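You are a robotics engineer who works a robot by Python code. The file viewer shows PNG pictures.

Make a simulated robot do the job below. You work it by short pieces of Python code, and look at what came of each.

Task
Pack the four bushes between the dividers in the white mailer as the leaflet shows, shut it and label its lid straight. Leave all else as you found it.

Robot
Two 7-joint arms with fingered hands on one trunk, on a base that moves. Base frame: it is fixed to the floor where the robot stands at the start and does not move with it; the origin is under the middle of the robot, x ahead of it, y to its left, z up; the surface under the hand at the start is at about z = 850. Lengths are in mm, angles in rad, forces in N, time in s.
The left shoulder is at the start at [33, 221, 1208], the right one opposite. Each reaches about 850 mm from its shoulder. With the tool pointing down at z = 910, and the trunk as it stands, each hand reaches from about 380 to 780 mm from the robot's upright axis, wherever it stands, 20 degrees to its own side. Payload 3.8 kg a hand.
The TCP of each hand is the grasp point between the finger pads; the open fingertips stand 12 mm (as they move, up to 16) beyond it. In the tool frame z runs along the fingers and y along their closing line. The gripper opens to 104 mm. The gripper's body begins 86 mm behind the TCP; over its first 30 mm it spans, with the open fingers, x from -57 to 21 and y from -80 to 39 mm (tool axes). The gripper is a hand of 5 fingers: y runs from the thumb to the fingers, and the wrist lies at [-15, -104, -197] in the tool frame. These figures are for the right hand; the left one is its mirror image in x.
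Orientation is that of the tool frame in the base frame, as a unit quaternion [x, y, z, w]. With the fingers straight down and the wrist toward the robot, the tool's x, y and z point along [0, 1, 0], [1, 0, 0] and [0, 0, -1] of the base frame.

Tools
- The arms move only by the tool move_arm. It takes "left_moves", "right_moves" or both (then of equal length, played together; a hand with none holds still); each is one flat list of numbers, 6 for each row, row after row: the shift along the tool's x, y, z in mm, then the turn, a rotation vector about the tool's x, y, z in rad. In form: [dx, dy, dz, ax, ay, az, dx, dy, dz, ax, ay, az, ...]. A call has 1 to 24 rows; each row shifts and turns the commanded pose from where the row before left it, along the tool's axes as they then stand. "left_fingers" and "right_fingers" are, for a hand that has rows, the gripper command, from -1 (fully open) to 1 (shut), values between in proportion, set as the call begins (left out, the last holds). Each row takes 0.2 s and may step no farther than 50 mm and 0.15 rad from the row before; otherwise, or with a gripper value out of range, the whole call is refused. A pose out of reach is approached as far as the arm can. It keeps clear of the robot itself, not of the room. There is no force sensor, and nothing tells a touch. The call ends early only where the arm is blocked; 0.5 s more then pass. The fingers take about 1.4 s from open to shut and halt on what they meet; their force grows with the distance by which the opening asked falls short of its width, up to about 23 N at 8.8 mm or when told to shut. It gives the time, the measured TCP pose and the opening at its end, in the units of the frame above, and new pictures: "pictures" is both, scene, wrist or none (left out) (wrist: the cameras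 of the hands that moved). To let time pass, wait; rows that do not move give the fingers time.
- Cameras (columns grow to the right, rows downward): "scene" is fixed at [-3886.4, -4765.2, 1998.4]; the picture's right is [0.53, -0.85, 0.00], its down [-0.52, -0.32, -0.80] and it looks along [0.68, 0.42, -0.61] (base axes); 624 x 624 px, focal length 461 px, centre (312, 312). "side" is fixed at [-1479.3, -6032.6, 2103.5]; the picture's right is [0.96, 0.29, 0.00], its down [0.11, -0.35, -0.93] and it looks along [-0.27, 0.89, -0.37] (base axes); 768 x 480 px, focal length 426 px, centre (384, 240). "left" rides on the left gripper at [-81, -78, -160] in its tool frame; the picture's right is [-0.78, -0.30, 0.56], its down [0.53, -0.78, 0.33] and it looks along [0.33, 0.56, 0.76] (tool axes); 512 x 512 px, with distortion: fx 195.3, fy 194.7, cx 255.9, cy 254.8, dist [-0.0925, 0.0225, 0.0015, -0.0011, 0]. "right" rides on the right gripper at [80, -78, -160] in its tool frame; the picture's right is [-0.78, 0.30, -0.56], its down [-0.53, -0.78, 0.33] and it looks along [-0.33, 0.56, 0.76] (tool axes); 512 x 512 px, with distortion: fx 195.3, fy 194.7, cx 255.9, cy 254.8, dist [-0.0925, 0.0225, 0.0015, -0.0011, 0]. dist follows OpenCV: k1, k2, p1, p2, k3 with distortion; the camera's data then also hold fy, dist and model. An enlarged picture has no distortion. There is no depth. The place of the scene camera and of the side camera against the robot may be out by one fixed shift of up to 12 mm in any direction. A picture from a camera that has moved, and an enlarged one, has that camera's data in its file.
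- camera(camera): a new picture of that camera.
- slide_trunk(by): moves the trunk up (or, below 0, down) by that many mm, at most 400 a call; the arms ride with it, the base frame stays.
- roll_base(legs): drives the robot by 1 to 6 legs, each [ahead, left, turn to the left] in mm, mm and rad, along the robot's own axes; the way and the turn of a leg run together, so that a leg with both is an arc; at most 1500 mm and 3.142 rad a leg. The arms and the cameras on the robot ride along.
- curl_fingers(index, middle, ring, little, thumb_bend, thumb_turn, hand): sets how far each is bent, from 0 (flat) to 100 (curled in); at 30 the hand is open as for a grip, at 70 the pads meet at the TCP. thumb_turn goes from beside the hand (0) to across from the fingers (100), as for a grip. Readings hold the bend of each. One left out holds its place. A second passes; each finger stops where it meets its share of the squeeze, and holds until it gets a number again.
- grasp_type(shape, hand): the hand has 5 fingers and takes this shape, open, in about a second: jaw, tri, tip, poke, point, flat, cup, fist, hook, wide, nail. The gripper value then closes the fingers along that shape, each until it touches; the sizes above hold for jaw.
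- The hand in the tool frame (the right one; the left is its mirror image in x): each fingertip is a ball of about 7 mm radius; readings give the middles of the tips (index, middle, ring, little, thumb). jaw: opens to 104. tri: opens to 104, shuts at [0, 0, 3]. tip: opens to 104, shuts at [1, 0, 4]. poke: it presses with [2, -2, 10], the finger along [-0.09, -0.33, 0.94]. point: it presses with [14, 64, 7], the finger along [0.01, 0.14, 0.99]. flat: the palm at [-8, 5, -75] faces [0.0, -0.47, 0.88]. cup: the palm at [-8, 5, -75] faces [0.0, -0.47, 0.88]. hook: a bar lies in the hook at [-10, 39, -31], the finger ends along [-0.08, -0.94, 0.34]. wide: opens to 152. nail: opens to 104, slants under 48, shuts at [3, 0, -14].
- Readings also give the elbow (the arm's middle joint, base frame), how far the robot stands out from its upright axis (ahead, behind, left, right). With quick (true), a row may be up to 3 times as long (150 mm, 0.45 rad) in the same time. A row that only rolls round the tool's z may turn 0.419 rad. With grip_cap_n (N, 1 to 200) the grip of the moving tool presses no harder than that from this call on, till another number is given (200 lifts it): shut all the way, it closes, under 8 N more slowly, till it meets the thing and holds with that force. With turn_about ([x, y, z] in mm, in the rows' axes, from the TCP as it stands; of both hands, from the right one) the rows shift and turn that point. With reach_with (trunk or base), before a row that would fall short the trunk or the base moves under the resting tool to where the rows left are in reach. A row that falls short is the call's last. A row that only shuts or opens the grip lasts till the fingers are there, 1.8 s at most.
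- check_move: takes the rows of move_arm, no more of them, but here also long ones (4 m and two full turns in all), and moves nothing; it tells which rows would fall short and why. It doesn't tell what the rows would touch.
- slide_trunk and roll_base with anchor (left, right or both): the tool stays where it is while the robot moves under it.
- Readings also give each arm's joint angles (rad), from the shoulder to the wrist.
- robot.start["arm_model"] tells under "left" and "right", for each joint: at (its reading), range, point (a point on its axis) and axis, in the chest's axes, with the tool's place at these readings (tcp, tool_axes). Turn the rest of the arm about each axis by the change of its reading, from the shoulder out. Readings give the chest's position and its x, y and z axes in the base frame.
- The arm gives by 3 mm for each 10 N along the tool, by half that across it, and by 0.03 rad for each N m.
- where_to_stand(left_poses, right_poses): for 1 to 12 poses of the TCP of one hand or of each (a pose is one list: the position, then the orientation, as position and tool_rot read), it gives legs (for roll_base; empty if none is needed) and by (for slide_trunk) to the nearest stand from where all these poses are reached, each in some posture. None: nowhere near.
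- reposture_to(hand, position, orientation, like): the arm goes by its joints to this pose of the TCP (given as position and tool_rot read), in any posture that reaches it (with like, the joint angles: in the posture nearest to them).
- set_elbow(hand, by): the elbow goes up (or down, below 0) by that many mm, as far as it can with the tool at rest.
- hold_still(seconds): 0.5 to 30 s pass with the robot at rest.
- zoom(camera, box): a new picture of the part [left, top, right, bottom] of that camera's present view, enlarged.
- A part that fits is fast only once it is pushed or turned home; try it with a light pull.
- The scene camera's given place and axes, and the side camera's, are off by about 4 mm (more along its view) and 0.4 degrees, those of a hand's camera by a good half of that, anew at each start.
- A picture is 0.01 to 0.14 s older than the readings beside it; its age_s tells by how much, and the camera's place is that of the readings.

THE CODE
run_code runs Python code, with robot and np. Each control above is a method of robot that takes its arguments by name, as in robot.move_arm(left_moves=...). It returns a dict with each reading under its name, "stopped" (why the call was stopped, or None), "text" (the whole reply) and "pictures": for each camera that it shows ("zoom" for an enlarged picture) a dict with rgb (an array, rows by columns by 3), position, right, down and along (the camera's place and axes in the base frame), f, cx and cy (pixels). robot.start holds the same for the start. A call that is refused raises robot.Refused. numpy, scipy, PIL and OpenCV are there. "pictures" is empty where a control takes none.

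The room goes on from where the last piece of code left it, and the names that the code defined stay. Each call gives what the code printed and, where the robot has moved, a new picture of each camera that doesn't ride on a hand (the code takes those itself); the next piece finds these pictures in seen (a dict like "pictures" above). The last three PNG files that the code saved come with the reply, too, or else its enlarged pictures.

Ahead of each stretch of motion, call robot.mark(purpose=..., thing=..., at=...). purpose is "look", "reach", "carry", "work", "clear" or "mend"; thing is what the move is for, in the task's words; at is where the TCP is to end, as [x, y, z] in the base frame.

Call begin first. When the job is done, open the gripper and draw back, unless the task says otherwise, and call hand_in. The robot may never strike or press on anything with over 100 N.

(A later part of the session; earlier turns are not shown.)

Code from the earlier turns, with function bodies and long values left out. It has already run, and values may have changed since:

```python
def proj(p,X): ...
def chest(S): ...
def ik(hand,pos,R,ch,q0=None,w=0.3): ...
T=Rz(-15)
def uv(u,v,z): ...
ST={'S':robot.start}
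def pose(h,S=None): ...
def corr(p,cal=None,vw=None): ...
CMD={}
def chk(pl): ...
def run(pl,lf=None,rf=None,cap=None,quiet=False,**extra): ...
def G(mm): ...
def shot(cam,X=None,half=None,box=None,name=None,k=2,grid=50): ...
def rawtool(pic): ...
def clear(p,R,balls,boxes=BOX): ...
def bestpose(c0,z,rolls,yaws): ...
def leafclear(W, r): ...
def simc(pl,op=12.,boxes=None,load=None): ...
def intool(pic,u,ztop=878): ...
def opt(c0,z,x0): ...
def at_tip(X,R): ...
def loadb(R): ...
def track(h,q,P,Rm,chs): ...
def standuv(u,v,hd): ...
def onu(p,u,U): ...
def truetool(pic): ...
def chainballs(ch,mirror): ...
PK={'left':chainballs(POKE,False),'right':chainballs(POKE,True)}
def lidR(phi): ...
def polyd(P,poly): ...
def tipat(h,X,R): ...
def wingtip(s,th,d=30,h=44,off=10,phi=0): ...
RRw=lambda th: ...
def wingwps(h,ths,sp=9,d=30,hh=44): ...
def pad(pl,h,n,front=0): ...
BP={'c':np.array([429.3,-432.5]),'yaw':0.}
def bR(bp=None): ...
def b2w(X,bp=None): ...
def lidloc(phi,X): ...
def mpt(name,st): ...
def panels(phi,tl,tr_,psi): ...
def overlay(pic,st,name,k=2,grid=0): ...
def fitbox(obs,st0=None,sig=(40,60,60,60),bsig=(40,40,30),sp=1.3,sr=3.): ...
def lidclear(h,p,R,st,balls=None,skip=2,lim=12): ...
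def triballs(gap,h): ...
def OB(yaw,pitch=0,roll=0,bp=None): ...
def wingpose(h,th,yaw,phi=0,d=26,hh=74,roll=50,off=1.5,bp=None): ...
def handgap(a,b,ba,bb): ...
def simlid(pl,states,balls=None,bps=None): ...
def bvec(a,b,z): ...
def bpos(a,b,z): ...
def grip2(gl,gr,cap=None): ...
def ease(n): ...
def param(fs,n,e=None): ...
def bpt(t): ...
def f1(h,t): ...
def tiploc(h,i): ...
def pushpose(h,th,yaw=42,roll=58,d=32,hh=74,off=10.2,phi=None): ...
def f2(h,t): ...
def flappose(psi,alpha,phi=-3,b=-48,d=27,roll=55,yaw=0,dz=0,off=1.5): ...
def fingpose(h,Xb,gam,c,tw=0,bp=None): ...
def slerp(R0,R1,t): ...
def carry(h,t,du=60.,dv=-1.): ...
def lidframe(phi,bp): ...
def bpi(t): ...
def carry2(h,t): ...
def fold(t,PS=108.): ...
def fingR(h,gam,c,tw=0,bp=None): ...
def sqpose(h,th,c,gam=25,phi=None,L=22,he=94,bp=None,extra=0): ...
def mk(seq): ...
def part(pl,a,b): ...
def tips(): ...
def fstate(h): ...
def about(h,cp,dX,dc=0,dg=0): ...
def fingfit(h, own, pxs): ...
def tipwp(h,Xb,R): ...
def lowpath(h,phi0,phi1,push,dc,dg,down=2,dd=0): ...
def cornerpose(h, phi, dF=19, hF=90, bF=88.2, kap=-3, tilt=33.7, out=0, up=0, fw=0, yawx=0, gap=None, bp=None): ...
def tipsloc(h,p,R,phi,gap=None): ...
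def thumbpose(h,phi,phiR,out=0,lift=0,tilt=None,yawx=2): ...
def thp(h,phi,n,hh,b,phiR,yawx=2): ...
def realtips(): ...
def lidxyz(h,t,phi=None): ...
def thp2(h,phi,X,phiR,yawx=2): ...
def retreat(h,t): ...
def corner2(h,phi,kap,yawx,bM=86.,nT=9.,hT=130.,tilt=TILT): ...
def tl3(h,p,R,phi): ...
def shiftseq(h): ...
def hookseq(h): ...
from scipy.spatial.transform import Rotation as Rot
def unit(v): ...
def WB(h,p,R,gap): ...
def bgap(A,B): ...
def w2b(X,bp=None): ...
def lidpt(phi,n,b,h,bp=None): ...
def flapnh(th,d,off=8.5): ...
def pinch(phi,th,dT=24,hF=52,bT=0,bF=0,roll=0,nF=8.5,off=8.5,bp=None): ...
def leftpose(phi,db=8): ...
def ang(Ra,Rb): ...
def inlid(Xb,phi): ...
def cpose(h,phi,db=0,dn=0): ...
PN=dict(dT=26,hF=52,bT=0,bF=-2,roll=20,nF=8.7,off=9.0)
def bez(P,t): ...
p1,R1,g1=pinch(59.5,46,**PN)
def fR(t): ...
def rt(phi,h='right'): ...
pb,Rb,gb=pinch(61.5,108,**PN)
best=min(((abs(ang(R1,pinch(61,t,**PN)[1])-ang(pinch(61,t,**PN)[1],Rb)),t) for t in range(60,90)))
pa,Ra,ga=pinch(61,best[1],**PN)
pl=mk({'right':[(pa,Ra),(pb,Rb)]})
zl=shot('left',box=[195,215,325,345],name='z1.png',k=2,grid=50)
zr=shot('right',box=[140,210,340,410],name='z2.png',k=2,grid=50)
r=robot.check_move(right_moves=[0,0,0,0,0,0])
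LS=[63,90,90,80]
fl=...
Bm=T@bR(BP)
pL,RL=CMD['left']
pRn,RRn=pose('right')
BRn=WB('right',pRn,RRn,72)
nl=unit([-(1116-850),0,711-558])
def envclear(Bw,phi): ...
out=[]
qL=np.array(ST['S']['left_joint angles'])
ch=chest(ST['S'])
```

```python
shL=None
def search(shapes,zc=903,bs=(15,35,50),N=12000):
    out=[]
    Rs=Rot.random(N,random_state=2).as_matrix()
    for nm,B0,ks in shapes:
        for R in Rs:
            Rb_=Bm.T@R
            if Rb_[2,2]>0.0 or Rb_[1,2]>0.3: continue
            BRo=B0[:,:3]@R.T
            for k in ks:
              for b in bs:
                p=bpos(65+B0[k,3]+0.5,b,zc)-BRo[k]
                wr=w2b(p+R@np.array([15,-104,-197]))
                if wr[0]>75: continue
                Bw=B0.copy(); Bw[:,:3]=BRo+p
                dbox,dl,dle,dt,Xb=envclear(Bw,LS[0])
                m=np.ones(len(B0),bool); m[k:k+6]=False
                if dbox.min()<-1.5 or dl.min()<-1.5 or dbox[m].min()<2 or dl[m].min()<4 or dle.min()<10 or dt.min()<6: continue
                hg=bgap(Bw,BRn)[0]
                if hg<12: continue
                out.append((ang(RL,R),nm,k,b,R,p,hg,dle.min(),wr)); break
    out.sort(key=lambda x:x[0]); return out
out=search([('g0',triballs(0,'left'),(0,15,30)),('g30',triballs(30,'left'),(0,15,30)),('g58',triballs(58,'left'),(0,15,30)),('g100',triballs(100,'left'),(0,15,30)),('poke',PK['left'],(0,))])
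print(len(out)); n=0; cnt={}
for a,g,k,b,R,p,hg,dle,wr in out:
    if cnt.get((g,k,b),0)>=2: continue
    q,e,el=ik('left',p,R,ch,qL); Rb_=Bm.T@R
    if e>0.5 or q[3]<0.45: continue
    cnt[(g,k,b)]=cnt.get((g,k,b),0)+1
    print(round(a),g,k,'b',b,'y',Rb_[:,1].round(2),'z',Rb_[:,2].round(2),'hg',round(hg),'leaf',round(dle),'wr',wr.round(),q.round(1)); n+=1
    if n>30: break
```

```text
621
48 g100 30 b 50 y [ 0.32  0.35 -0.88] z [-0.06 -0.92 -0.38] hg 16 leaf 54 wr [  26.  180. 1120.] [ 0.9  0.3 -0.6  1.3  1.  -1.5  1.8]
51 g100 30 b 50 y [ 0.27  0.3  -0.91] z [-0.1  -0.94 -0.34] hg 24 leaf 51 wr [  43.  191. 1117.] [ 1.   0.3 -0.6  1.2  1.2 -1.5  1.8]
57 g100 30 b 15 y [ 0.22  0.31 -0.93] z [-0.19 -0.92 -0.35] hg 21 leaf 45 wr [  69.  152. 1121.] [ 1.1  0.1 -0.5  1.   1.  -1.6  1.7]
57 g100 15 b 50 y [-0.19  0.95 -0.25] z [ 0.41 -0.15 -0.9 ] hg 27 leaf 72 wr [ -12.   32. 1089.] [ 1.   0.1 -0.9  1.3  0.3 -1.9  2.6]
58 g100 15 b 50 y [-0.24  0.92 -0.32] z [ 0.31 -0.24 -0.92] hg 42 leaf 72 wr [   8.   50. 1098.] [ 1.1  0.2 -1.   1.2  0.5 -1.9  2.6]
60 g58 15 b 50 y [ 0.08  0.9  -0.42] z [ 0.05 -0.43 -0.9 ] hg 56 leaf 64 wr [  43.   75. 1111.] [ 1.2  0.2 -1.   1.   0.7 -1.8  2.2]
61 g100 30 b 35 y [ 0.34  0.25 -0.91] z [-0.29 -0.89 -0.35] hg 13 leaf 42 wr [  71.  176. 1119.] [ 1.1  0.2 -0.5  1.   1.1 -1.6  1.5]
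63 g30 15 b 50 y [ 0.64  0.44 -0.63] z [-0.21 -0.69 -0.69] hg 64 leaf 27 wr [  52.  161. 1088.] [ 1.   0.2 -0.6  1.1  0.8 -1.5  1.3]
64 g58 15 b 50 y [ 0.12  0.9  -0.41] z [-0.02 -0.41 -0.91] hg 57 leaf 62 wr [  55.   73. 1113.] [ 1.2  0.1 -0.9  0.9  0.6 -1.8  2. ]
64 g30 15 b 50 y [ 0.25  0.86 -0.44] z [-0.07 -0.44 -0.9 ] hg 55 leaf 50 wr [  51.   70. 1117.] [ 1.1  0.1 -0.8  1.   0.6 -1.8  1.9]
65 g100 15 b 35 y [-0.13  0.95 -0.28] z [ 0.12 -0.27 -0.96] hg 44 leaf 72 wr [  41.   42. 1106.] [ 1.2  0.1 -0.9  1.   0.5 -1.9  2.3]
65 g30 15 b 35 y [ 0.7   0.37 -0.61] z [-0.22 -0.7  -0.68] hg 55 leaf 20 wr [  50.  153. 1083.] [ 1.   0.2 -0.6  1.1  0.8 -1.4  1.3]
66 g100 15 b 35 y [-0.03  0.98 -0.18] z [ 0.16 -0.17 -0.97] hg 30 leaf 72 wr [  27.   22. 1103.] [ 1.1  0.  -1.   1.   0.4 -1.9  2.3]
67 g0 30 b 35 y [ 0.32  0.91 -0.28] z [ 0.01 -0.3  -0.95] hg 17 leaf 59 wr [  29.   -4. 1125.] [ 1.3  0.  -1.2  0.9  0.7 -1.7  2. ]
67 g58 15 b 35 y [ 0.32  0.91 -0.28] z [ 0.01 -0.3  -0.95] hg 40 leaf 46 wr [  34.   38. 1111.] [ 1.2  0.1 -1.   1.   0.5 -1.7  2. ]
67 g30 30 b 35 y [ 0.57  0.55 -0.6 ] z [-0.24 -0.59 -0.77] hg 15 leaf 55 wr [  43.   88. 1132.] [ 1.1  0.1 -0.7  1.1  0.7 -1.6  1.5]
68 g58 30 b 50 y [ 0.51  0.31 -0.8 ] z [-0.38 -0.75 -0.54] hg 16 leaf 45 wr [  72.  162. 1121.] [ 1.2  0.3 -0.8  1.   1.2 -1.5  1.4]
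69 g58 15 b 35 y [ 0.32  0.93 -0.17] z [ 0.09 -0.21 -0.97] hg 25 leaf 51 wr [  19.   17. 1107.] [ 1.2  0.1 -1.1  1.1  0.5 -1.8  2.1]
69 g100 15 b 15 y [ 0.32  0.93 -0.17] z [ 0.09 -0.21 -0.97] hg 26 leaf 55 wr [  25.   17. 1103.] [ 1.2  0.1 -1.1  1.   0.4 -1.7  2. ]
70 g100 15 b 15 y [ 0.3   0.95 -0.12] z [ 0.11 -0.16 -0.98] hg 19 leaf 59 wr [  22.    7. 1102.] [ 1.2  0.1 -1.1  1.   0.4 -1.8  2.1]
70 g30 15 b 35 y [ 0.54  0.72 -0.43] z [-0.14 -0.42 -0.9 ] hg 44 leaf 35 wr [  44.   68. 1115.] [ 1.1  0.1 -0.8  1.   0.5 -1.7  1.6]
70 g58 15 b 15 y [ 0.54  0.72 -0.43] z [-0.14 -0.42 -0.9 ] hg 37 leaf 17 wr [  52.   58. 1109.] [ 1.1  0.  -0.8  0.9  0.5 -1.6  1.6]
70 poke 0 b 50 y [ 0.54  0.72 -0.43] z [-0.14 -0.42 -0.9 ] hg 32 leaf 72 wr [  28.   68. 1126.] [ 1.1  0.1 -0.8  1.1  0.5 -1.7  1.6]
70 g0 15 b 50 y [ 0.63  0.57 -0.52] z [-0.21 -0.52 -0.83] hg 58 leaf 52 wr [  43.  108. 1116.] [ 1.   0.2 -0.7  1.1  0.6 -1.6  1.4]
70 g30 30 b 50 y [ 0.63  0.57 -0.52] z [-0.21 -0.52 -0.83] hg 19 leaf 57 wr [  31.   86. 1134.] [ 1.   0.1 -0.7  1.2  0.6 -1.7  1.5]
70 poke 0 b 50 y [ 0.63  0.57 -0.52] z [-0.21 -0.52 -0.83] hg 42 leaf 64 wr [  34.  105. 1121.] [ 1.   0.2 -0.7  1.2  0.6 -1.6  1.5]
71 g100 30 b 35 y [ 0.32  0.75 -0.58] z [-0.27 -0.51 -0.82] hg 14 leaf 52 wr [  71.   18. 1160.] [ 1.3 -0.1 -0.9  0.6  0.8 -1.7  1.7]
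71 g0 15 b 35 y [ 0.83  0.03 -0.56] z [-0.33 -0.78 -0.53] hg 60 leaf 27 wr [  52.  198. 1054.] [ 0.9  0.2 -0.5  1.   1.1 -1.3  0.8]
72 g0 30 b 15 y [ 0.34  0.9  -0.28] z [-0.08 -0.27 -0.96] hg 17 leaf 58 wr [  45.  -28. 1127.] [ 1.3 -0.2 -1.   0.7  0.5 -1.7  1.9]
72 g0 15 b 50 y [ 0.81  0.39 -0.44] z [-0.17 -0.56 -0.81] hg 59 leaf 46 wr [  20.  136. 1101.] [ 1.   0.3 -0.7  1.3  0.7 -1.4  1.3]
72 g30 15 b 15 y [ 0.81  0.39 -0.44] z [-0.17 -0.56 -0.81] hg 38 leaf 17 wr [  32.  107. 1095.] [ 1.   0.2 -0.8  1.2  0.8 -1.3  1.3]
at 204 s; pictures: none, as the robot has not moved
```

```python
def armballs(h,p,R,el):
    w=p+R@np.array([15 if h=='left' else -15,-104,-197.])
    return np.array([np.r_[w+(el-w)*t,45-5*np.sin(np.pi*t)+10*t] for t in np.linspace(0,1,9)])
qR=np.array(ST['S']['right_joint angles'])
def pinchg(phi,th,g=72,**kw):
    k=dict(PN); k.update(kw); lo,hi=20,100
    for _ in range(30):
        k['hF']=(lo+hi)/2; p,R,gg=pinch(phi,th,**k)
        if gg>g: lo=k['hF']
        else: hi=k['hF']
    return p,R,k['hF']
PN.update(bT=-2.7,bF=-4.3,nF=8.0)
Rset=[]
for ph,th in [(63,80),(63,108),(74,108)]:
    p,R,hF=pinchg(ph,th,71.2); q,e,el=ik('right',p,R,ch,qR)
    Rset.append(np.vstack([WB('right',p,R,72),armballs('right',p,R,el)])); print(ph,th,hF,w2b(p).round(1),w2b(Rset[-1][95,:3]).round())
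print(w2b(pose('right')[0]).round(1))
Rall=np.vstack(Rset)
def Ryz(y,z):
    y=unit(y); z=unit(np.array(z)-y*(y@np.array(z))); return Bm@np.c_[np.cross(y,z),y,z]
def evalL(R,g,b,zc=900):
    B0=triballs(g,'left'); p=bpos(65+7.5+0.5,b,zc)-R@B0[15,:3]
    Bw=WB('left',p,R,g); dbox,dl,dle,dt,Xb=envclear(Bw,63)
    m=np.ones(100,bool); m[15:18]=False
    q,e,el=ik('left',p,R,ch,qL)
    hg=bgap(np.vstack([Bw,armballs('left',p,R,el)]),Rall)
    return dict(p=p,a=ang(RL,R),tip=min(dbox[15:18].min(),dl[15:18].min()),oth=min(dbox[m].min(),dl[m].min()),leaf=dle.min(),tab=dt.min(),hg=hg[0],ij=hg[1:],e=e,q=q)
res=[]
for g in (10,25,40,58):
  for yy in (15,30,45,60,75):
    for yz in (10,25,35):
      for zr in (-25,-12,0,12):
        y=np.array([np.cos(np.radians(yy))*np.cos(np.radians(yz)),np.sin(np.radians(yy))*np.cos(np.radians(yz)),-np.sin(np.radians(yz))])
        R=Ryz(y,[0,0,-1])@Rot.from_rotvec([0,np.radians(zr),0]).as_matrix()
        for b in (12,25):
            d=evalL(R,g,b)
            if d['tip']>-0.8 and d['oth']>1 and d['leaf']>14 and d['tab']>8 and d['hg']>18 and d['e']<0.3 and d['q'][3]>0.6: res.append((d['a'],g,yy,yz,zr,b,d,R))
res.sort(key=lambda x:x[0]); print(len(res))
for a,g,yy,yz,zr,b,d,R in res[:24]:
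    print(round(a),g,yy,yz,zr,b,{k:np.round(v,1).tolist() for k,v in d.items() if k not in('p','a')})
```

```text
63 80 57.984173223376274 [-26.4  -4.8 949. ] [ -94.   19. 1131.]
63 108 46.71543650329113 [-16.6  -4.8 942. ] [ -92.   20. 1121.]
74 108 46.71543650329113 [-21.8  -4.8 926.2] [-130.   20. 1088.]
[-28.5  -4.4 947.7]
20
74 25 60 25 0 12 {'tip': -0.4, 'oth': 1.6, 'leaf': 38.7, 'tab': 25.2, 'hg': 20.1, 'ij': [26, 118], 'e': 0.0, 'q': [1.3, -0.0, -1.1, 0.7, 0.7, -1.6, 1.7]}
74 25 60 25 0 25 {'tip': -0.4, 'oth': 1.6, 'leaf': 38.8, 'tab': 25.2, 'hg': 28.5, 'ij': [24, 116], 'e': 0.0, 'q': [1.2, -0.0, -0.9, 0.8, 0.6, -1.7, 1.6]}
74 40 60 25 0 12 {'tip': -0.4, 'oth': 2.4, 'leaf': 29.6, 'tab': 18.9, 'hg': 23.5, 'ij': [24, 117], 'e': 0.0, 'q': [1.3, -0.1, -1.0, 0.7, 0.7, -1.6, 1.6]}
74 40 60 25 0 25 {'tip': -0.4, 'oth': 2.4, 'leaf': 30.6, 'tab': 18.9, 'hg': 31.4, 'ij': [23, 115], 'e': 0.0, 'q': [1.2, -0.0, -0.9, 0.7, 0.6, -1.7, 1.6]}
74 58 60 25 0 12 {'tip': -0.4, 'oth': 2.4, 'leaf': 20.1, 'tab': 11.3, 'hg': 27.0, 'ij': [23, 115], 'e': 0.0, 'q': [1.3, -0.1, -0.9, 0.7, 0.6, -1.6, 1.6]}
74 58 60 25 0 25 {'tip': -0.4, 'oth': 2.4, 'leaf': 23.2, 'tab': 11.3, 'hg': 33.5, 'ij': [22, 113], 'e': 0.0, 'q': [1.3, -0.0, -1.0, 0.7, 0.7, -1.6, 1.6]}
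81 10 30 35 -12 12 {'tip': -0.3, 'oth': 2.4, 'leaf': 27.8, 'tab': 26.3, 'hg': 28.7, 'ij': [23, 115], 'e': 0.0, 'q': [1.2, -0.0, -0.7, 0.8, 0.6, -1.5, 1.1]}
81 10 30 35 -12 25 {'tip': -0.3, 'oth': 2.4, 'leaf': 27.9, 'tab': 26.3, 'hg': 36.5, 'ij': [22, 113], 'e': 0.0, 'q': [1.1, 0.0, -0.7, 0.8, 0.6, -1.6, 1.1]}
81 25 30 35 -12 12 {'tip': -0.3, 'oth': 2.4, 'leaf': 16.3, 'tab': 17.7, 'hg': 30.8, 'ij': [22, 113], 'e': 0.0, 'q': [1.2, -0.1, -0.6, 0.7, 0.6, -1.5, 1.1]}
81 25 30 35 -12 25 {'tip': -0.3, 'oth': 2.4, 'leaf': 17.2, 'tab': 17.7, 'hg': 38.0, 'ij': [21, 112], 'e': 0.0, 'q': [1.2, -0.0, -0.6, 0.7, 0.6, -1.5, 1.1]}
81 10 15 35 -25 12 {'tip': -0.6, 'oth': 1.4, 'leaf': 21.0, 'tab': 24.1, 'hg': 32.4, 'ij': [22, 113], 'e': 0.0, 'q': [1.1, 0.1, -0.7, 0.9, 0.8, -1.4, 1.0]}
81 10 15 35 -25 25 {'tip': -0.6, 'oth': 1.4, 'leaf': 21.1, 'tab': 24.1, 'hg': 40.2, 'ij': [21, 111], 'e': 0.0, 'q': [1.1, 0.1, -0.7, 0.9, 0.9, -1.4, 1.0]}
83 10 45 25 0 25 {'tip': -0.5, 'oth': 2.2, 'leaf': 40.8, 'tab': 31.6, 'hg': 25.3, 'ij': [26, 118], 'e': 0.0, 'q': [1.2, -0.0, -0.9, 0.8, 0.6, -1.6, 1.4]}
83 25 45 25 0 25 {'tip': -0.5, 'oth': 2.2, 'leaf': 28.8, 'tab': 25.2, 'hg': 28.7, 'ij': [24, 117], 'e': 0.0, 'q': [1.2, -0.0, -0.9, 0.7, 0.6, -1.6, 1.3]}
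83 40 45 25 0 12 {'tip': -0.5, 'oth': 2.2, 'leaf': 16.7, 'tab': 18.9, 'hg': 24.1, 'ij': [24, 117], 'e': 0.0, 'q': [1.3, -0.1, -0.9, 0.6, 0.6, -1.6, 1.3]}
83 40 45 25 0 25 {'tip': -0.5, 'oth': 2.2, 'leaf': 18.0, 'tab': 18.9, 'hg': 31.7, 'ij': [23, 115], 'e': 0.0, 'q': [1.3, -0.0, -0.9, 0.7, 0.6, -1.6, 1.3]}
93 10 30 25 0 25 {'tip': -0.5, 'oth': 2.0, 'leaf': 30.2, 'tab': 31.6, 'hg': 25.1, 'ij': [26, 118], 'e': 0.0, 'q': [1.2, -0.0, -0.9, 0.7, 0.6, -1.6, 1.1]}
93 25 30 25 0 12 {'tip': -0.6, 'oth': 2.0, 'leaf': 18.8, 'tab': 25.2, 'hg': 20.7, 'ij': [26, 118], 'e': 0.0, 'q': [1.3, -0.1, -0.9, 0.6, 0.7, -1.5, 1.1]}
93 25 30 25 0 25 {'tip': -0.6, 'oth': 2.0, 'leaf': 19.1, 'tab': 25.2, 'hg': 28.6, 'ij': [24, 117], 'e': 0.0, 'q': [1.3, -0.1, -0.9, 0.7, 0.6, -1.5, 1.1]}
103 10 15 25 0 25 {'tip': -0.6, 'oth': 2.0, 'leaf': 23.0, 'tab': 31.6, 'hg': 24.6, 'ij': [26, 118], 'e': 0.0, 'q': [1.3, -0.0, -0.9, 0.7, 0.7, -1.5, 0.8]}
at 204 s; pictures: none, as the robot has not moved
```

```python
yy,yz=60,25
y=np.array([np.cos(np.radians(yy))*np.cos(np.radians(yz)),np.sin(np.radians(yy))*np.cos(np.radians(yz)),-np.sin(np.radians(yz))])
RS=Ryz(y,[0,0,-1]); d=evalL(RS,40,18,899); pS=d['p']; print({k:np.round(v,1).tolist() for k,v in d.items()})
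p0,R0=CMD['left']; N=11
def fL(t):
    pos=bez([p0,p0+bvec(25,28,32),pS+bvec(5,45,75),pS+bvec(14,8,35),pS+bvec(4,0,0)],t)
    return pos,slerp(R0,RS,np.clip((t*N-0.3)/(N-1.6),0,1))
seq=[fL((i+1)/N) for i in range(N)]
prev=(p0,R0); q=qL
Rnow=np.vstack([BRn,armballs('right',pRn,RRn,np.array(ST['S']['right_elbow']))])
for i,(p,R) in enumerate(seq):
    g=max(40,58-10*(i+1)); Bw=WB('left',p,R,g); dbox,dl,dle,dt,Xb=envclear(Bw,63); q,e,el=ik('left',p,R,ch,q)
    print(i+1,round(np.linalg.norm(p-prev[0])),round(ang(prev[1],R),1),'box',dbox.min().round(),'lid',dl.min().round(),'leaf',dle.min().round(),'tab',dt.min().round(),'right',round(bgap(np.vstack([Bw,armballs('left',p,R,el)]),Rnow)[0]),lidclear('left',p,R,[63,90,90,80],triballs(g,'left')),q.round(1)); prev=(p,R)
pl=mk({'left':seq}); chk(pl)
```

```text
{'p': [393.4, -501.4, 890.1], 'a': 74.0, 'tip': -0.7, 'oth': 1.6, 'leaf': 29.3, 'tab': 17.9, 'hg': 27.2, 'ij': [24, 116], 'e': 0.0, 'q': [1.3, -0.0, -0.9, 0.7, 0.6, -1.7, 1.6]}
1 17 5.5 box 23.0 lid 14.0 leaf 158.0 tab 67.0 right 70 {} [ 0.3  0.6 -0.6  2.2  0.2 -1.2  2.7]
2 17 7.9 box 31.0 lid 17.0 leaf 150.0 tab 77.0 right 67 {} [ 0.5  0.6 -0.6  2.1  0.4 -1.3  2.5]
3 18 7.9 box 33.0 lid 22.0 leaf 135.0 tab 82.0 right 61 {} [ 0.6  0.6 -0.6  2.   0.5 -1.4  2.4]
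4 19 7.9 box 30.0 lid 24.0 leaf 117.0 tab 81.0 right 55 {} [ 0.7  0.5 -0.7  1.9  0.6 -1.5  2.3]
5 19 7.9 box 24.0 lid 23.0 leaf 98.0 tab 77.0 right 51 {} [ 0.9  0.4 -0.7  1.7  0.6 -1.6  2.2]
6 18 7.9 box 17.0 lid 20.0 leaf 80.0 tab 71.0 right 48 {} [ 1.   0.4 -0.8  1.5  0.7 -1.6  2. ]
7 17 7.9 box 16.0 lid 17.0 leaf 63.0 tab 63.0 right 45 {} [ 1.1  0.3 -0.8  1.3  0.7 -1.7  1.9]
8 16 7.9 box 19.0 lid 19.0 leaf 49.0 tab 53.0 right 44 {} [ 1.1  0.2 -0.9  1.1  0.7 -1.7  1.8]
9 15 7.9 box 16.0 lid 16.0 leaf 39.0 tab 42.0 right 44 {} [ 1.2  0.1 -0.9  0.9  0.7 -1.7  1.7]
10 14 5.5 box 8.0 lid 8.0 leaf 30.0 tab 31.0 right 39 {'lid': (8.1, 'thb0'), 'back': (8.0, '')} [ 1.3 -0.  -1.   0.7  0.6 -1.6  1.6]
11 14 0.0 box 3.0 lid 3.0 leaf 26.0 tab 18.0 right 35 {'lid': (3.7, 'thb2'), 'wL': (9.1, 'lit7'), 'back': (3.2, ''), 'left': (6.6, '')} [ 1.3 -0.1 -1.   0.7  0.6 -1.6  1.6]
every row is in reach
left fingertips at the last pose, as now bent (base frame): [[422.0, -486.0, 871.0], [411.0, -475.0, 871.0], [389.0, -473.0, 944.0], [383.0, -464.0, 949.0], [371.0, -528.0, 903.0]]
at 204 s; pictures: scene, side
```

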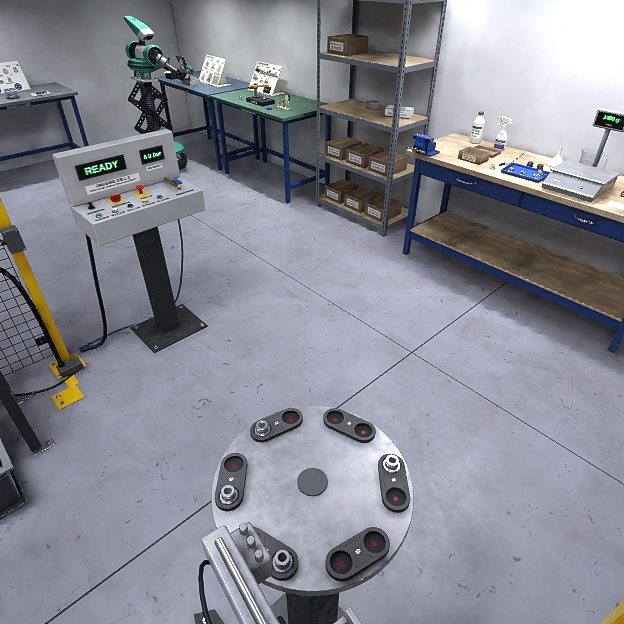

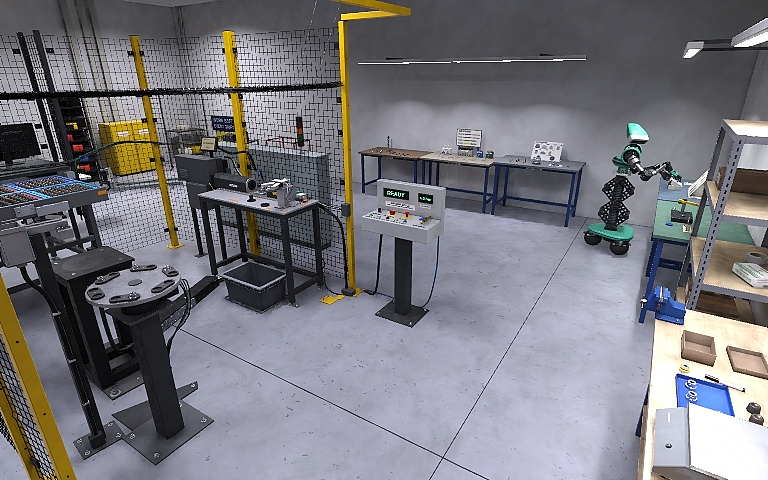

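```python
robot.mark(purpose='reach',thing='rear wall of the white mailer, to steady it',at=[float(x) for x in pS.round()])
r=run(pl,lf=G(40))
def tipsb(h):
    p,R=pose(h); return w2b(np.array(ST['S'][h+'_fingertips'])@R.T+p).round(1)
print(tipsb('left')); print(rt(LS[0]))
L=robot.camera(camera='left')['pictures']['left']; R_=robot.camera(camera='right')['pictures']['right']
zr=shot('right',box=[140,200,340,400],name='z2.png',k=2,grid=50)
overlay(L,LS,'z1.png',grid=50); overlay(zr,LS,'z2.png',grid=50)
zs=shot('side',X=uv(450,-450,930),half=14,name='z3.png',k=1,grid=0)
```

```text
left rows 11 err uvz [-1.2 -1.2 -0.6] rot err deg [ 0.05 -0.01 -0.01]
t 206.7 stopped None base [-203.5, -369.1, -0.25] chest [-211.3, -370.4, 1210.9]
  left xyz [ 395.8 -503.3  889.5] uvz [ 512.6 -383.7  889.5] gap 39.8 elbow uv [ 207. -223. 1119.] q [ 1.28 -0.04 -1.01  0.68  0.69 -1.63  1.63]
[[106.4  54.1 874.1]
 [ 92.2  63.8 873.4]
 [ 75.7  66.3 942.9]
 [ 67.7  73.4 948.6]
 [ 75.1  16.3 897.9]]
[[ 11.6   7.   64.1]
 [  6.9  -9.1  59.5]
 [-26.3   0.6 134.8]]
at 207 s; pictures: scene, side, z1.png, z2.png, z3.png
```

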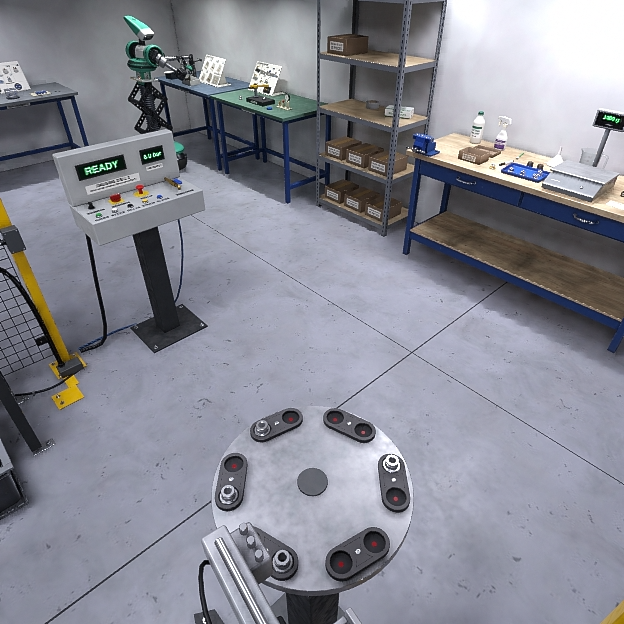

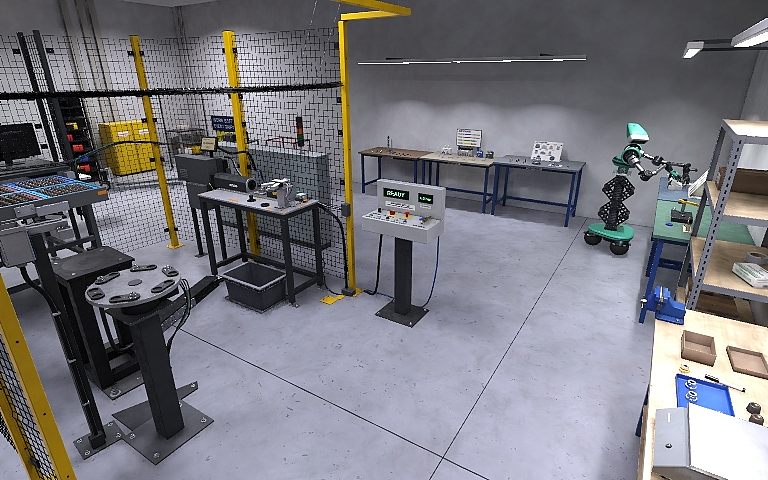

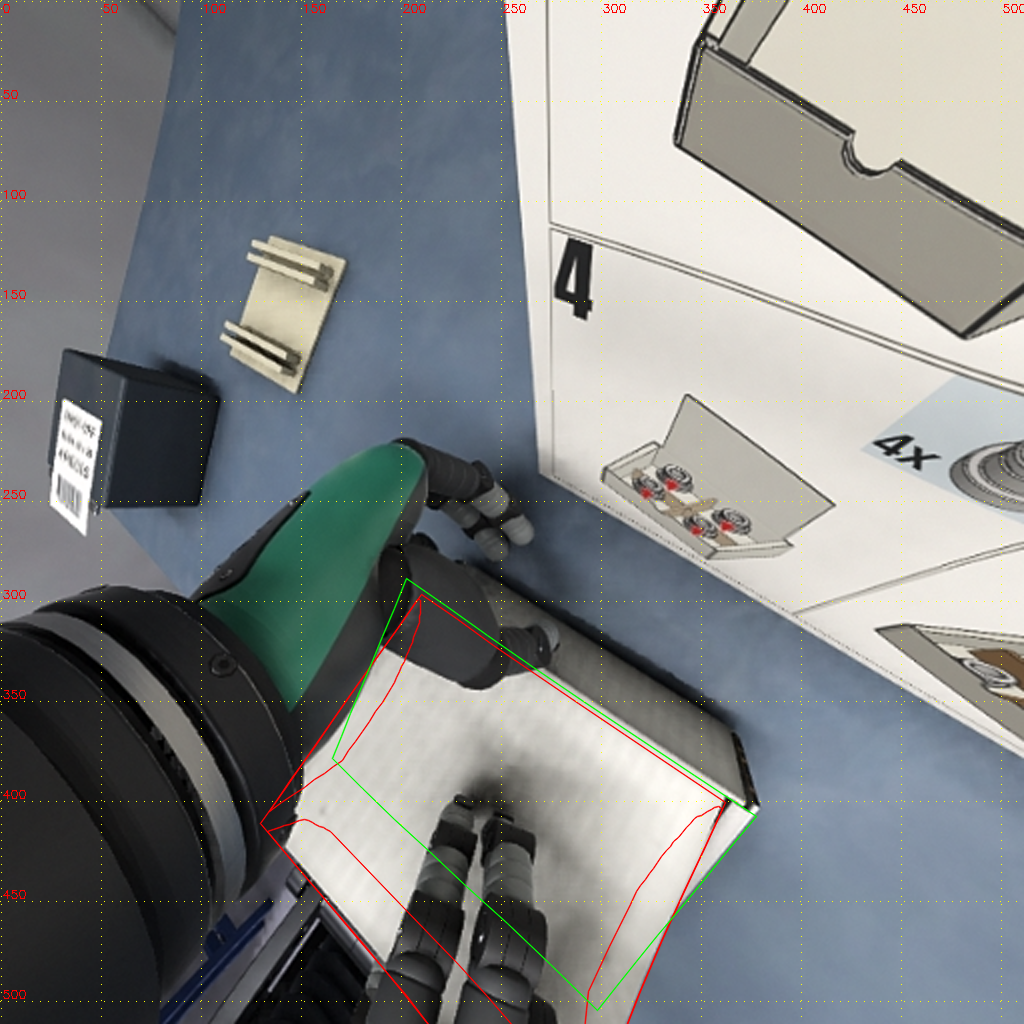

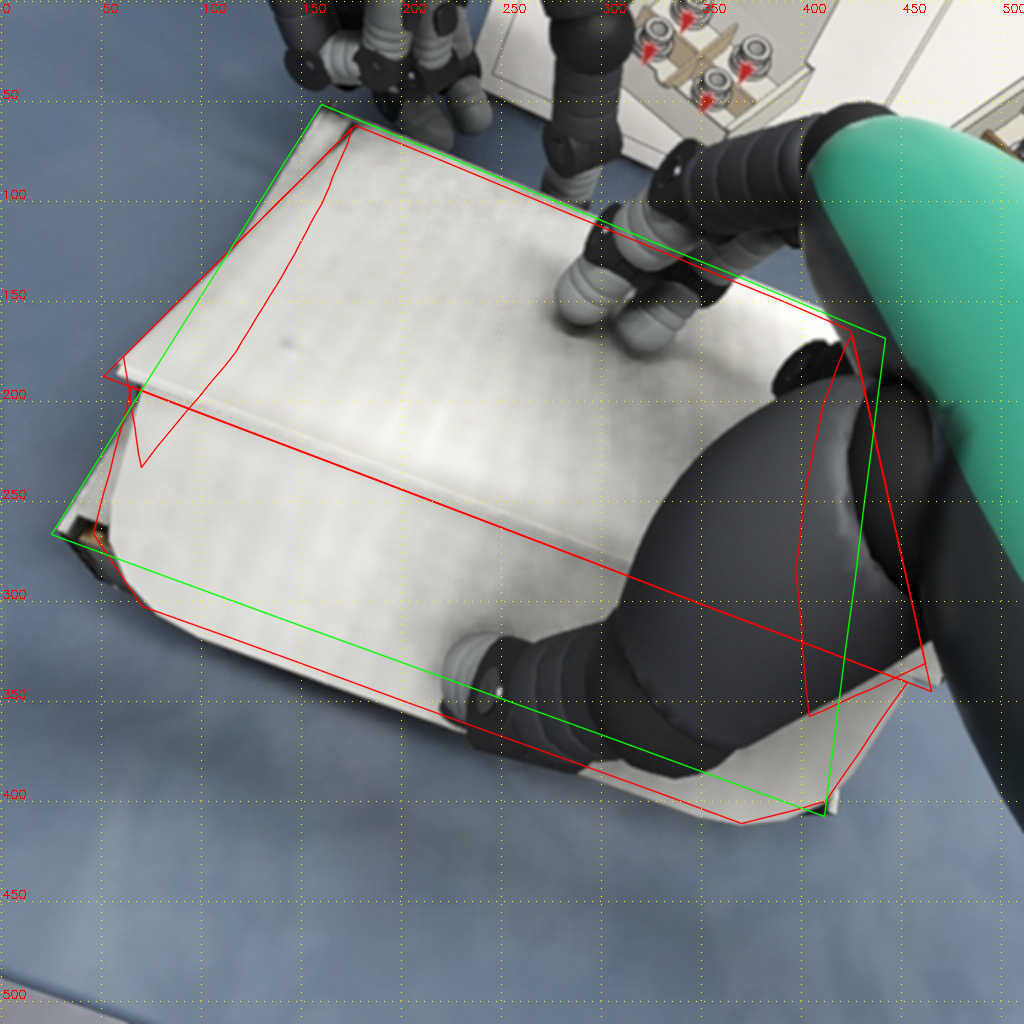

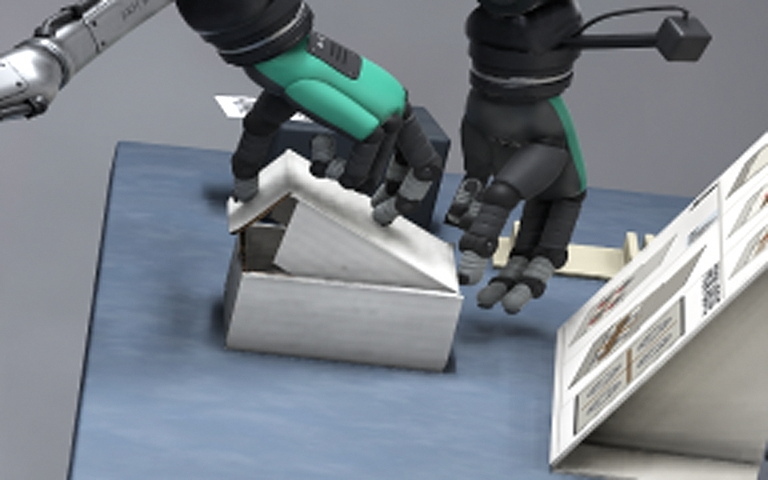

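```python
F=np.array(ST['S']['right_fingertips']); print(F, ST['S']['right_finger_gap'])
gR=np.linalg.norm((F[0]+F[1])/2-F[4])-15.5; print(gR)
PN.update(bT=0,bF=-1.5,nF=7.7)
seqR=[pinchg(62.5,th,gR)[:2] for th in (94,104,112)]
pS2=pS+bvec(0.3,0,0)
seqL=[(pS2,RS)]*3
print([round(ang(a[1],b[1]),1) for a,b in zip([CMD['right']]+seqR[:-1],seqR)],[w2b(p).round(1) for p,R in [CMD['right']]+seqR])
pl=mk({'left':seqL,'right':seqR})
robot.mark(purpose='work',thing='front flap of the mailer lid',at=[float(x) for x in seqR[-1][0].round()])
r=run(pl)
print(tipsb('left')[4]); print(rt(62.5))
LS=[62.5,90,90,110]
L=robot.camera(camera='left')['pictures']['left']; R_=robot.camera(camera='right')['pictures']['right']
zr=shot('right',box=[140,200,340,400],name='z2.png',k=2,grid=50)
overlay(L,LS,'z1.png',grid=50); overlay(zr,LS,'z2.png',grid=50)
zs=shot('side',X=uv(420,-470,920),half=9,name='z3.png',k=1,grid=0)
```

```text
[[  9.5  37.5   4. ]
 [ -7.7  39.9   4.7]
 [-26.1  -5.4 -57.2]
 [-37.1  -8.4 -63.2]
 [  1.1 -42.5   3.1]] 66.9
65.70986701134291
[np.float64(0.5), np.float64(0.7), np.float64(0.1)] [array([-26.6,  -4. , 945.6]), array([-24.6,  -2. , 947.3]), array([-20.8,  -2. , 944.8]), array([-17.4,  -2. , 943. ])]
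left rows 3 err uvz [-2.1 -1.6 -0.4] rot err deg [-0.07 -0.06  0.22]
right rows 3 err uvz [-2.1 -1.   2.8] rot err deg [0.01 0.35 0.25]
t 208.0 stopped None base [-203.5, -369.1, -0.25] chest [-211.2, -370.9, 1210.9]
  left xyz [ 391.2 -502.5  889.7] uvz [ 507.9 -384.1  889.7] gap 39.3 elbow uv [ 206. -221. 1112.] q [ 1.27 -0.02 -1.01  0.73  0.69 -1.64  1.65]
  right xyz [ 280.5 -516.9  945.8] uvz [ 404.7 -426.7  945.8] gap 67.9 elbow uv [ 128. -770. 1036.] q [ 0.85  0.58 -0.92  1.96  0.56 -1.33  1.18]
[ 72.5  14.3 897.9]
[[ 14.5   5.9  55.2]
 [  8.6  -9.3  52.3]
 [-26.9  -1.8 129.4]]
at 209 s; pictures: scene, side, z1.png, z2.png, z3.png
```

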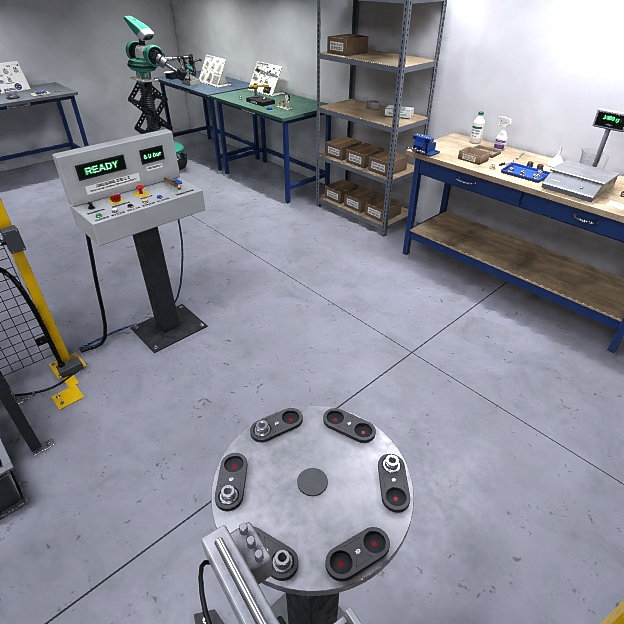

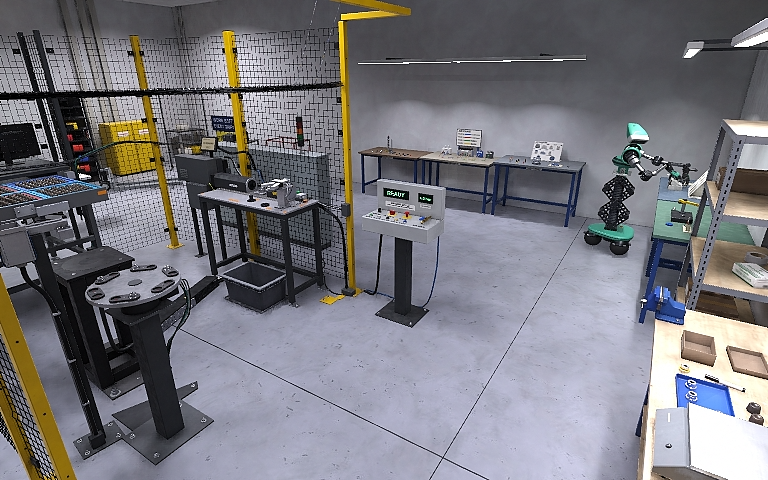

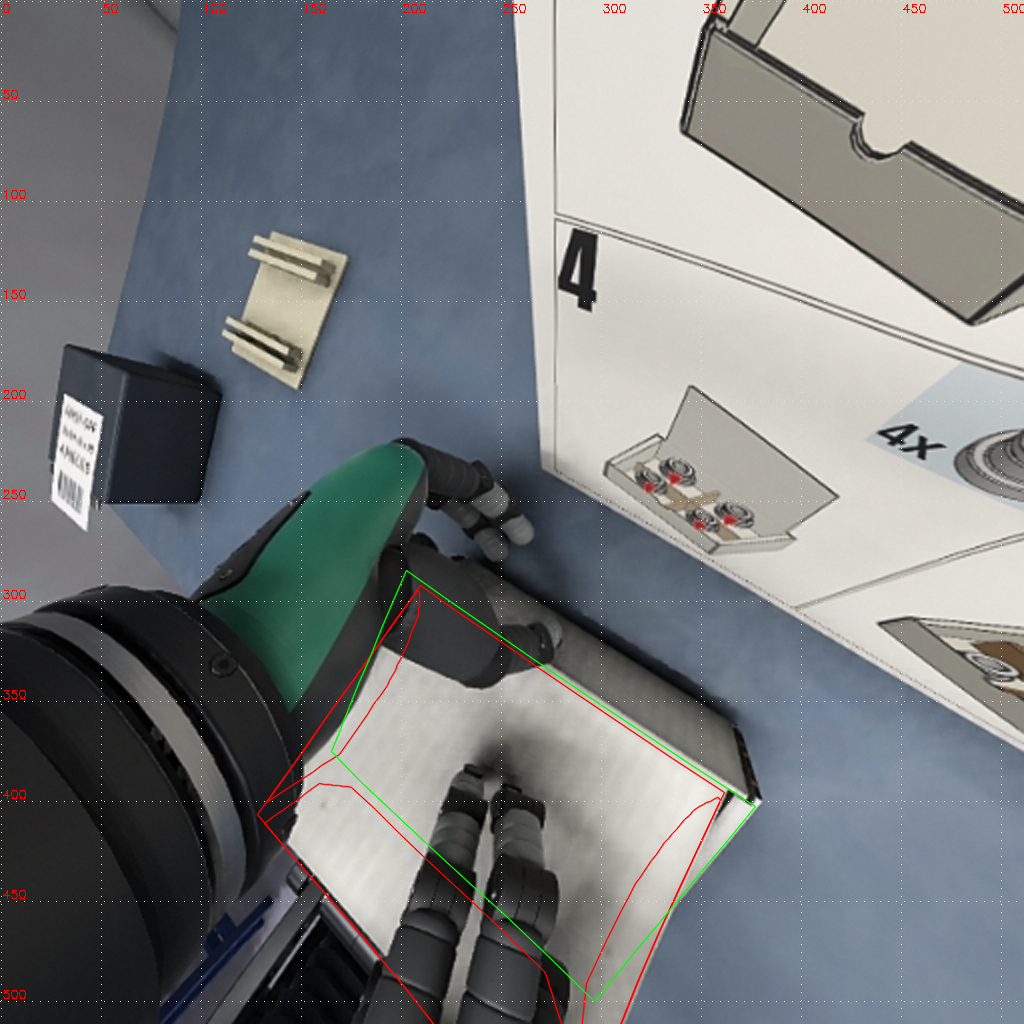

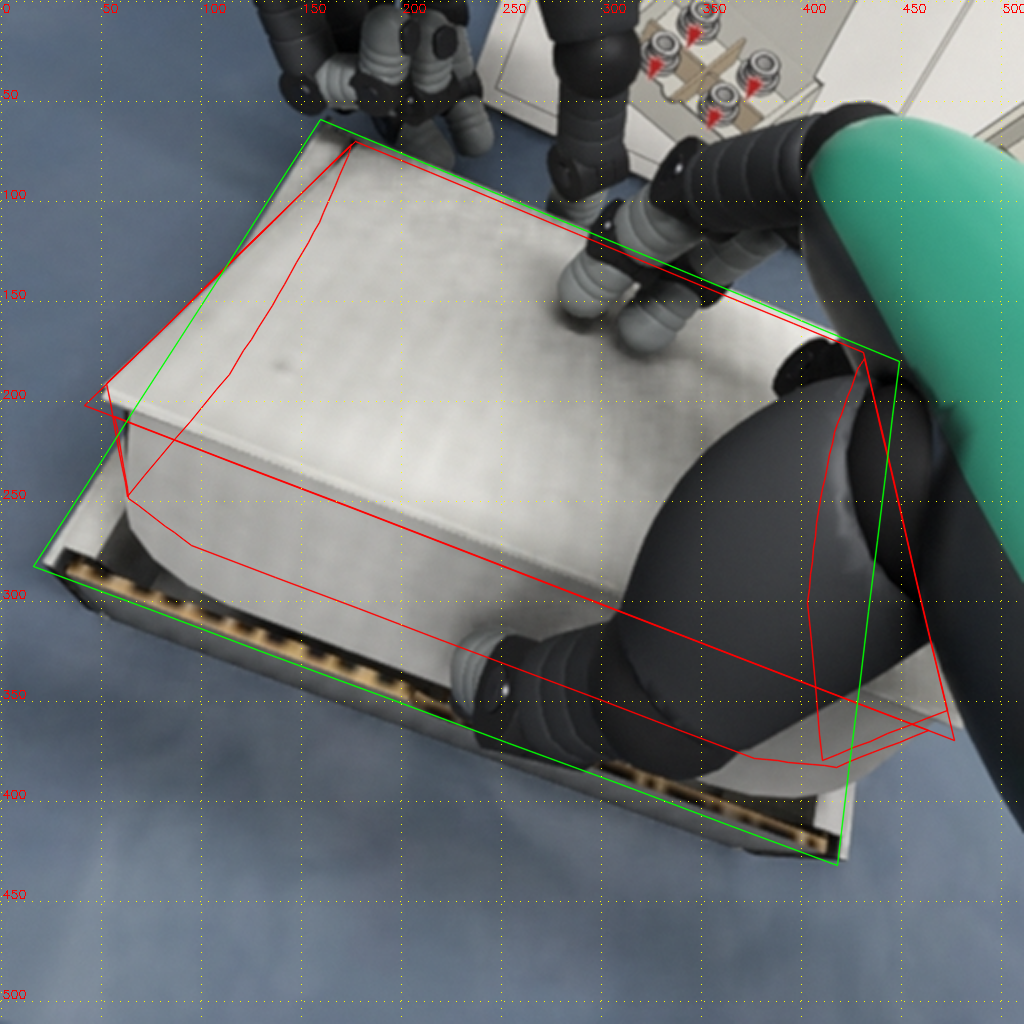

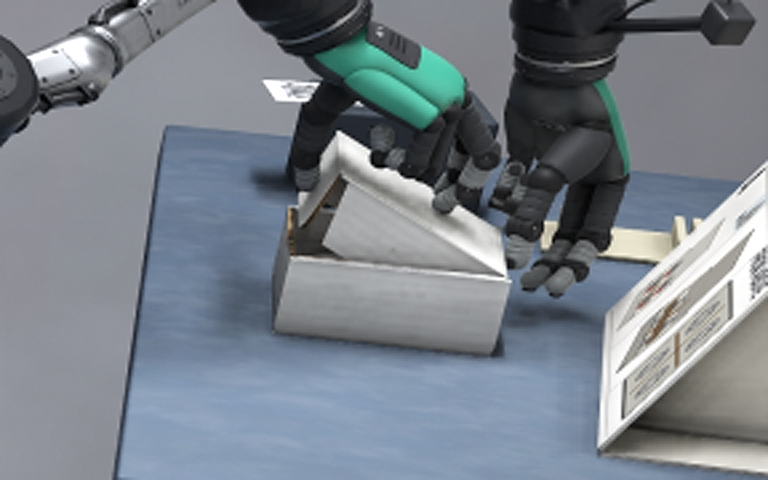

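```python
zl=shot('left',box=[270,300,400,430],name='z1.png',k=2,grid=50)
fitbox(obs=[(zr,(21,280),'oFL'),(zr,(423,429),'oFR'),(zr,(50,197),('lid',78,124)),(zr,(481,363),('lid',-78,124)),(L,(380,400.5),'oBR')],sig=(40,1,1,1))
def flapfit(pic,pts,phi,Lf=48.5):
    best=[]
    for fl in np.arange(70,125,0.5):
        a=proj(corr(pic),np.array([T@b2w(mpt(('flap',b,Lf,1.4),[phi,90,90,fl])) for b in (50,-50)])); u=unit(a[1]-a[0]); n=np.array([-u[1],u[0]])
        best.append((np.mean([(np.array(p)-a[0])@n for p in pts])**2,fl))
    return min(best)[1]
for Lf in (46,48.5):
    fl=flapfit(zr,[(100,297),(150,316.5),(220,342)],LS[0],Lf); X=mpt(('flap',0,Lf,1.4),[LS[0],90,90,fl]); print(Lf,fl,X.round(1),'r',np.hypot(X[0]-62.7,X[2]-907).round(1))
print(rt(LS[0]),tipsb('left')[4],ST['S']['right_fingertips'])
overlay(zr,[LS[0],90,90,fl],'z2.png',grid=50)
```

```text
Traceback (most recent call last):
  File "code182", line 2, in <module>
    fitbox(obs=[(zr,(21,280),'oFL'),(zr,(423,429),'oFR'),(zr,(50,197),('lid',78,124)),(zr,(481,363),('lid',-78,124)),(L,(380,400.5),'oBR')],sig=(40,1,1,1))
    ~~~~~~^^^^^^^^^^^^^^^^^^^^^^^^^^^^^^^^^^^^^^^^^^^^^^^^^^^^^^^^^^^^^^^^^^^^^^^^^^^^^^^^^^^^^^^^^^^^^^^^^^^^^^^^^^^^^^^^^^^^^^^^^^^^^^^^^^^^^^^^^^^^^^^^^
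  File "code72", line 42, in fitbox
    st0=np.array(LS if st0 is None else st0,float); views=sorted({o[0]['view'] for o in obs}); x0=np.r_[BP['c'],BP['yaw'],st0]
                                                                  ~~~~^^^^^^^^
KeyError: 'view'
at 209 s; pictures: z1.png
```

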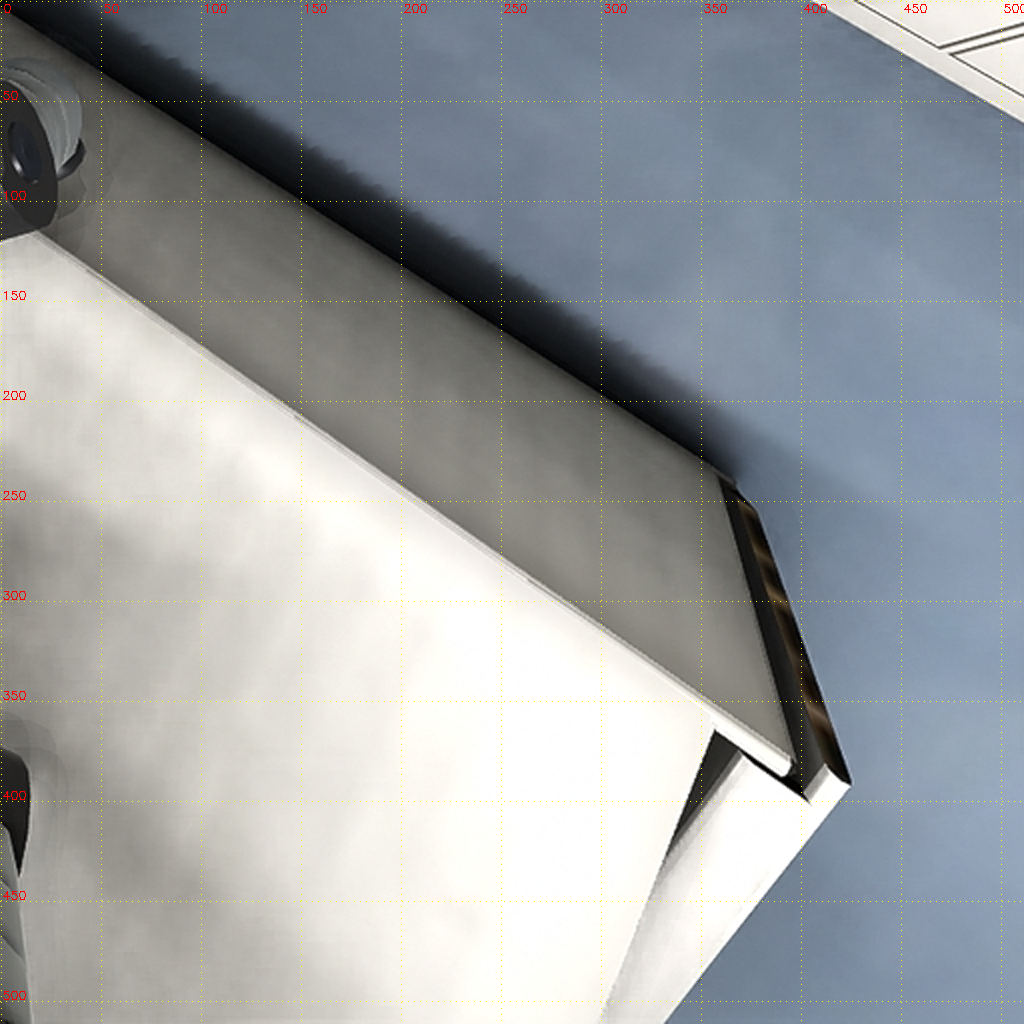

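```python
fitbox(obs=[(zr,(21,280),'oFL'),(zr,(423,429),'oFR'),(zr,(50,197),('lid',78,124)),(zr,(481,363),('lid',-78,124)),(zl,(425,391.5),'oBR')],sig=(40,1,1,1))
def flapfit(pic,pts,phi,Lf=48.5):
    best=[]
    for fl in np.arange(70,125,0.5):
        a=proj(corr(pic),np.array([T@b2w(mpt(('flap',b,Lf,1.4),[phi,90,90,fl])) for b in (50,-50)])); u=unit(a[1]-a[0]); n=np.array([-u[1],u[0]])
        best.append((np.mean([(np.array(p)-a[0])@n for p in pts])**2,fl))
    return min(best)[1]
for Lf in (46,48.5):
    fl=flapfit(zr,[(100,297),(150,316.5),(220,342)],LS[0],Lf); X=mpt(('flap',0,Lf,1.4),[LS[0],90,90,fl]); print(Lf,fl,X.round(1),'r',np.hypot(X[0]-62.7,X[2]-907).round(1))
print(rt(LS[0]),tipsb('left')[4],ST['S']['right_fingertips'])
overlay(zr,[LS[0],90,90,fl],'z2.png',grid=50)
```

```text
res [0.4 0.5 0.3 0.3 0.1]
box [ 426.3 -424.5    0.6] phi,wL,wR,flap [ 62.1  90.   90.  110. ] [[-0.1, 0.2, -0.1, -0.3, 0.0, 0.2], [-0.1, -0.1, 0.2, 0.5, -0.1, -0.0]]
46 99.5 [-62.7   0.  921.8] r 126.3
48.5 101.0 [-62.3   0.  919. ] r 125.6
[[ 13.2   6.9  57.1]
 [  7.2  -8.3  54.2]
 [-28.7  -0.6 131. ]] [ 70.4  15.2 897.9] [[8.8, 39.9, 3.5], [-7.7, 39.9, 4.7], [-25.4, -7.2, -56.3], [-36.5, -9.3, -62.2], [-0.4, -44.9, 3.0]]
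at 209 s; pictures: z2.png
```

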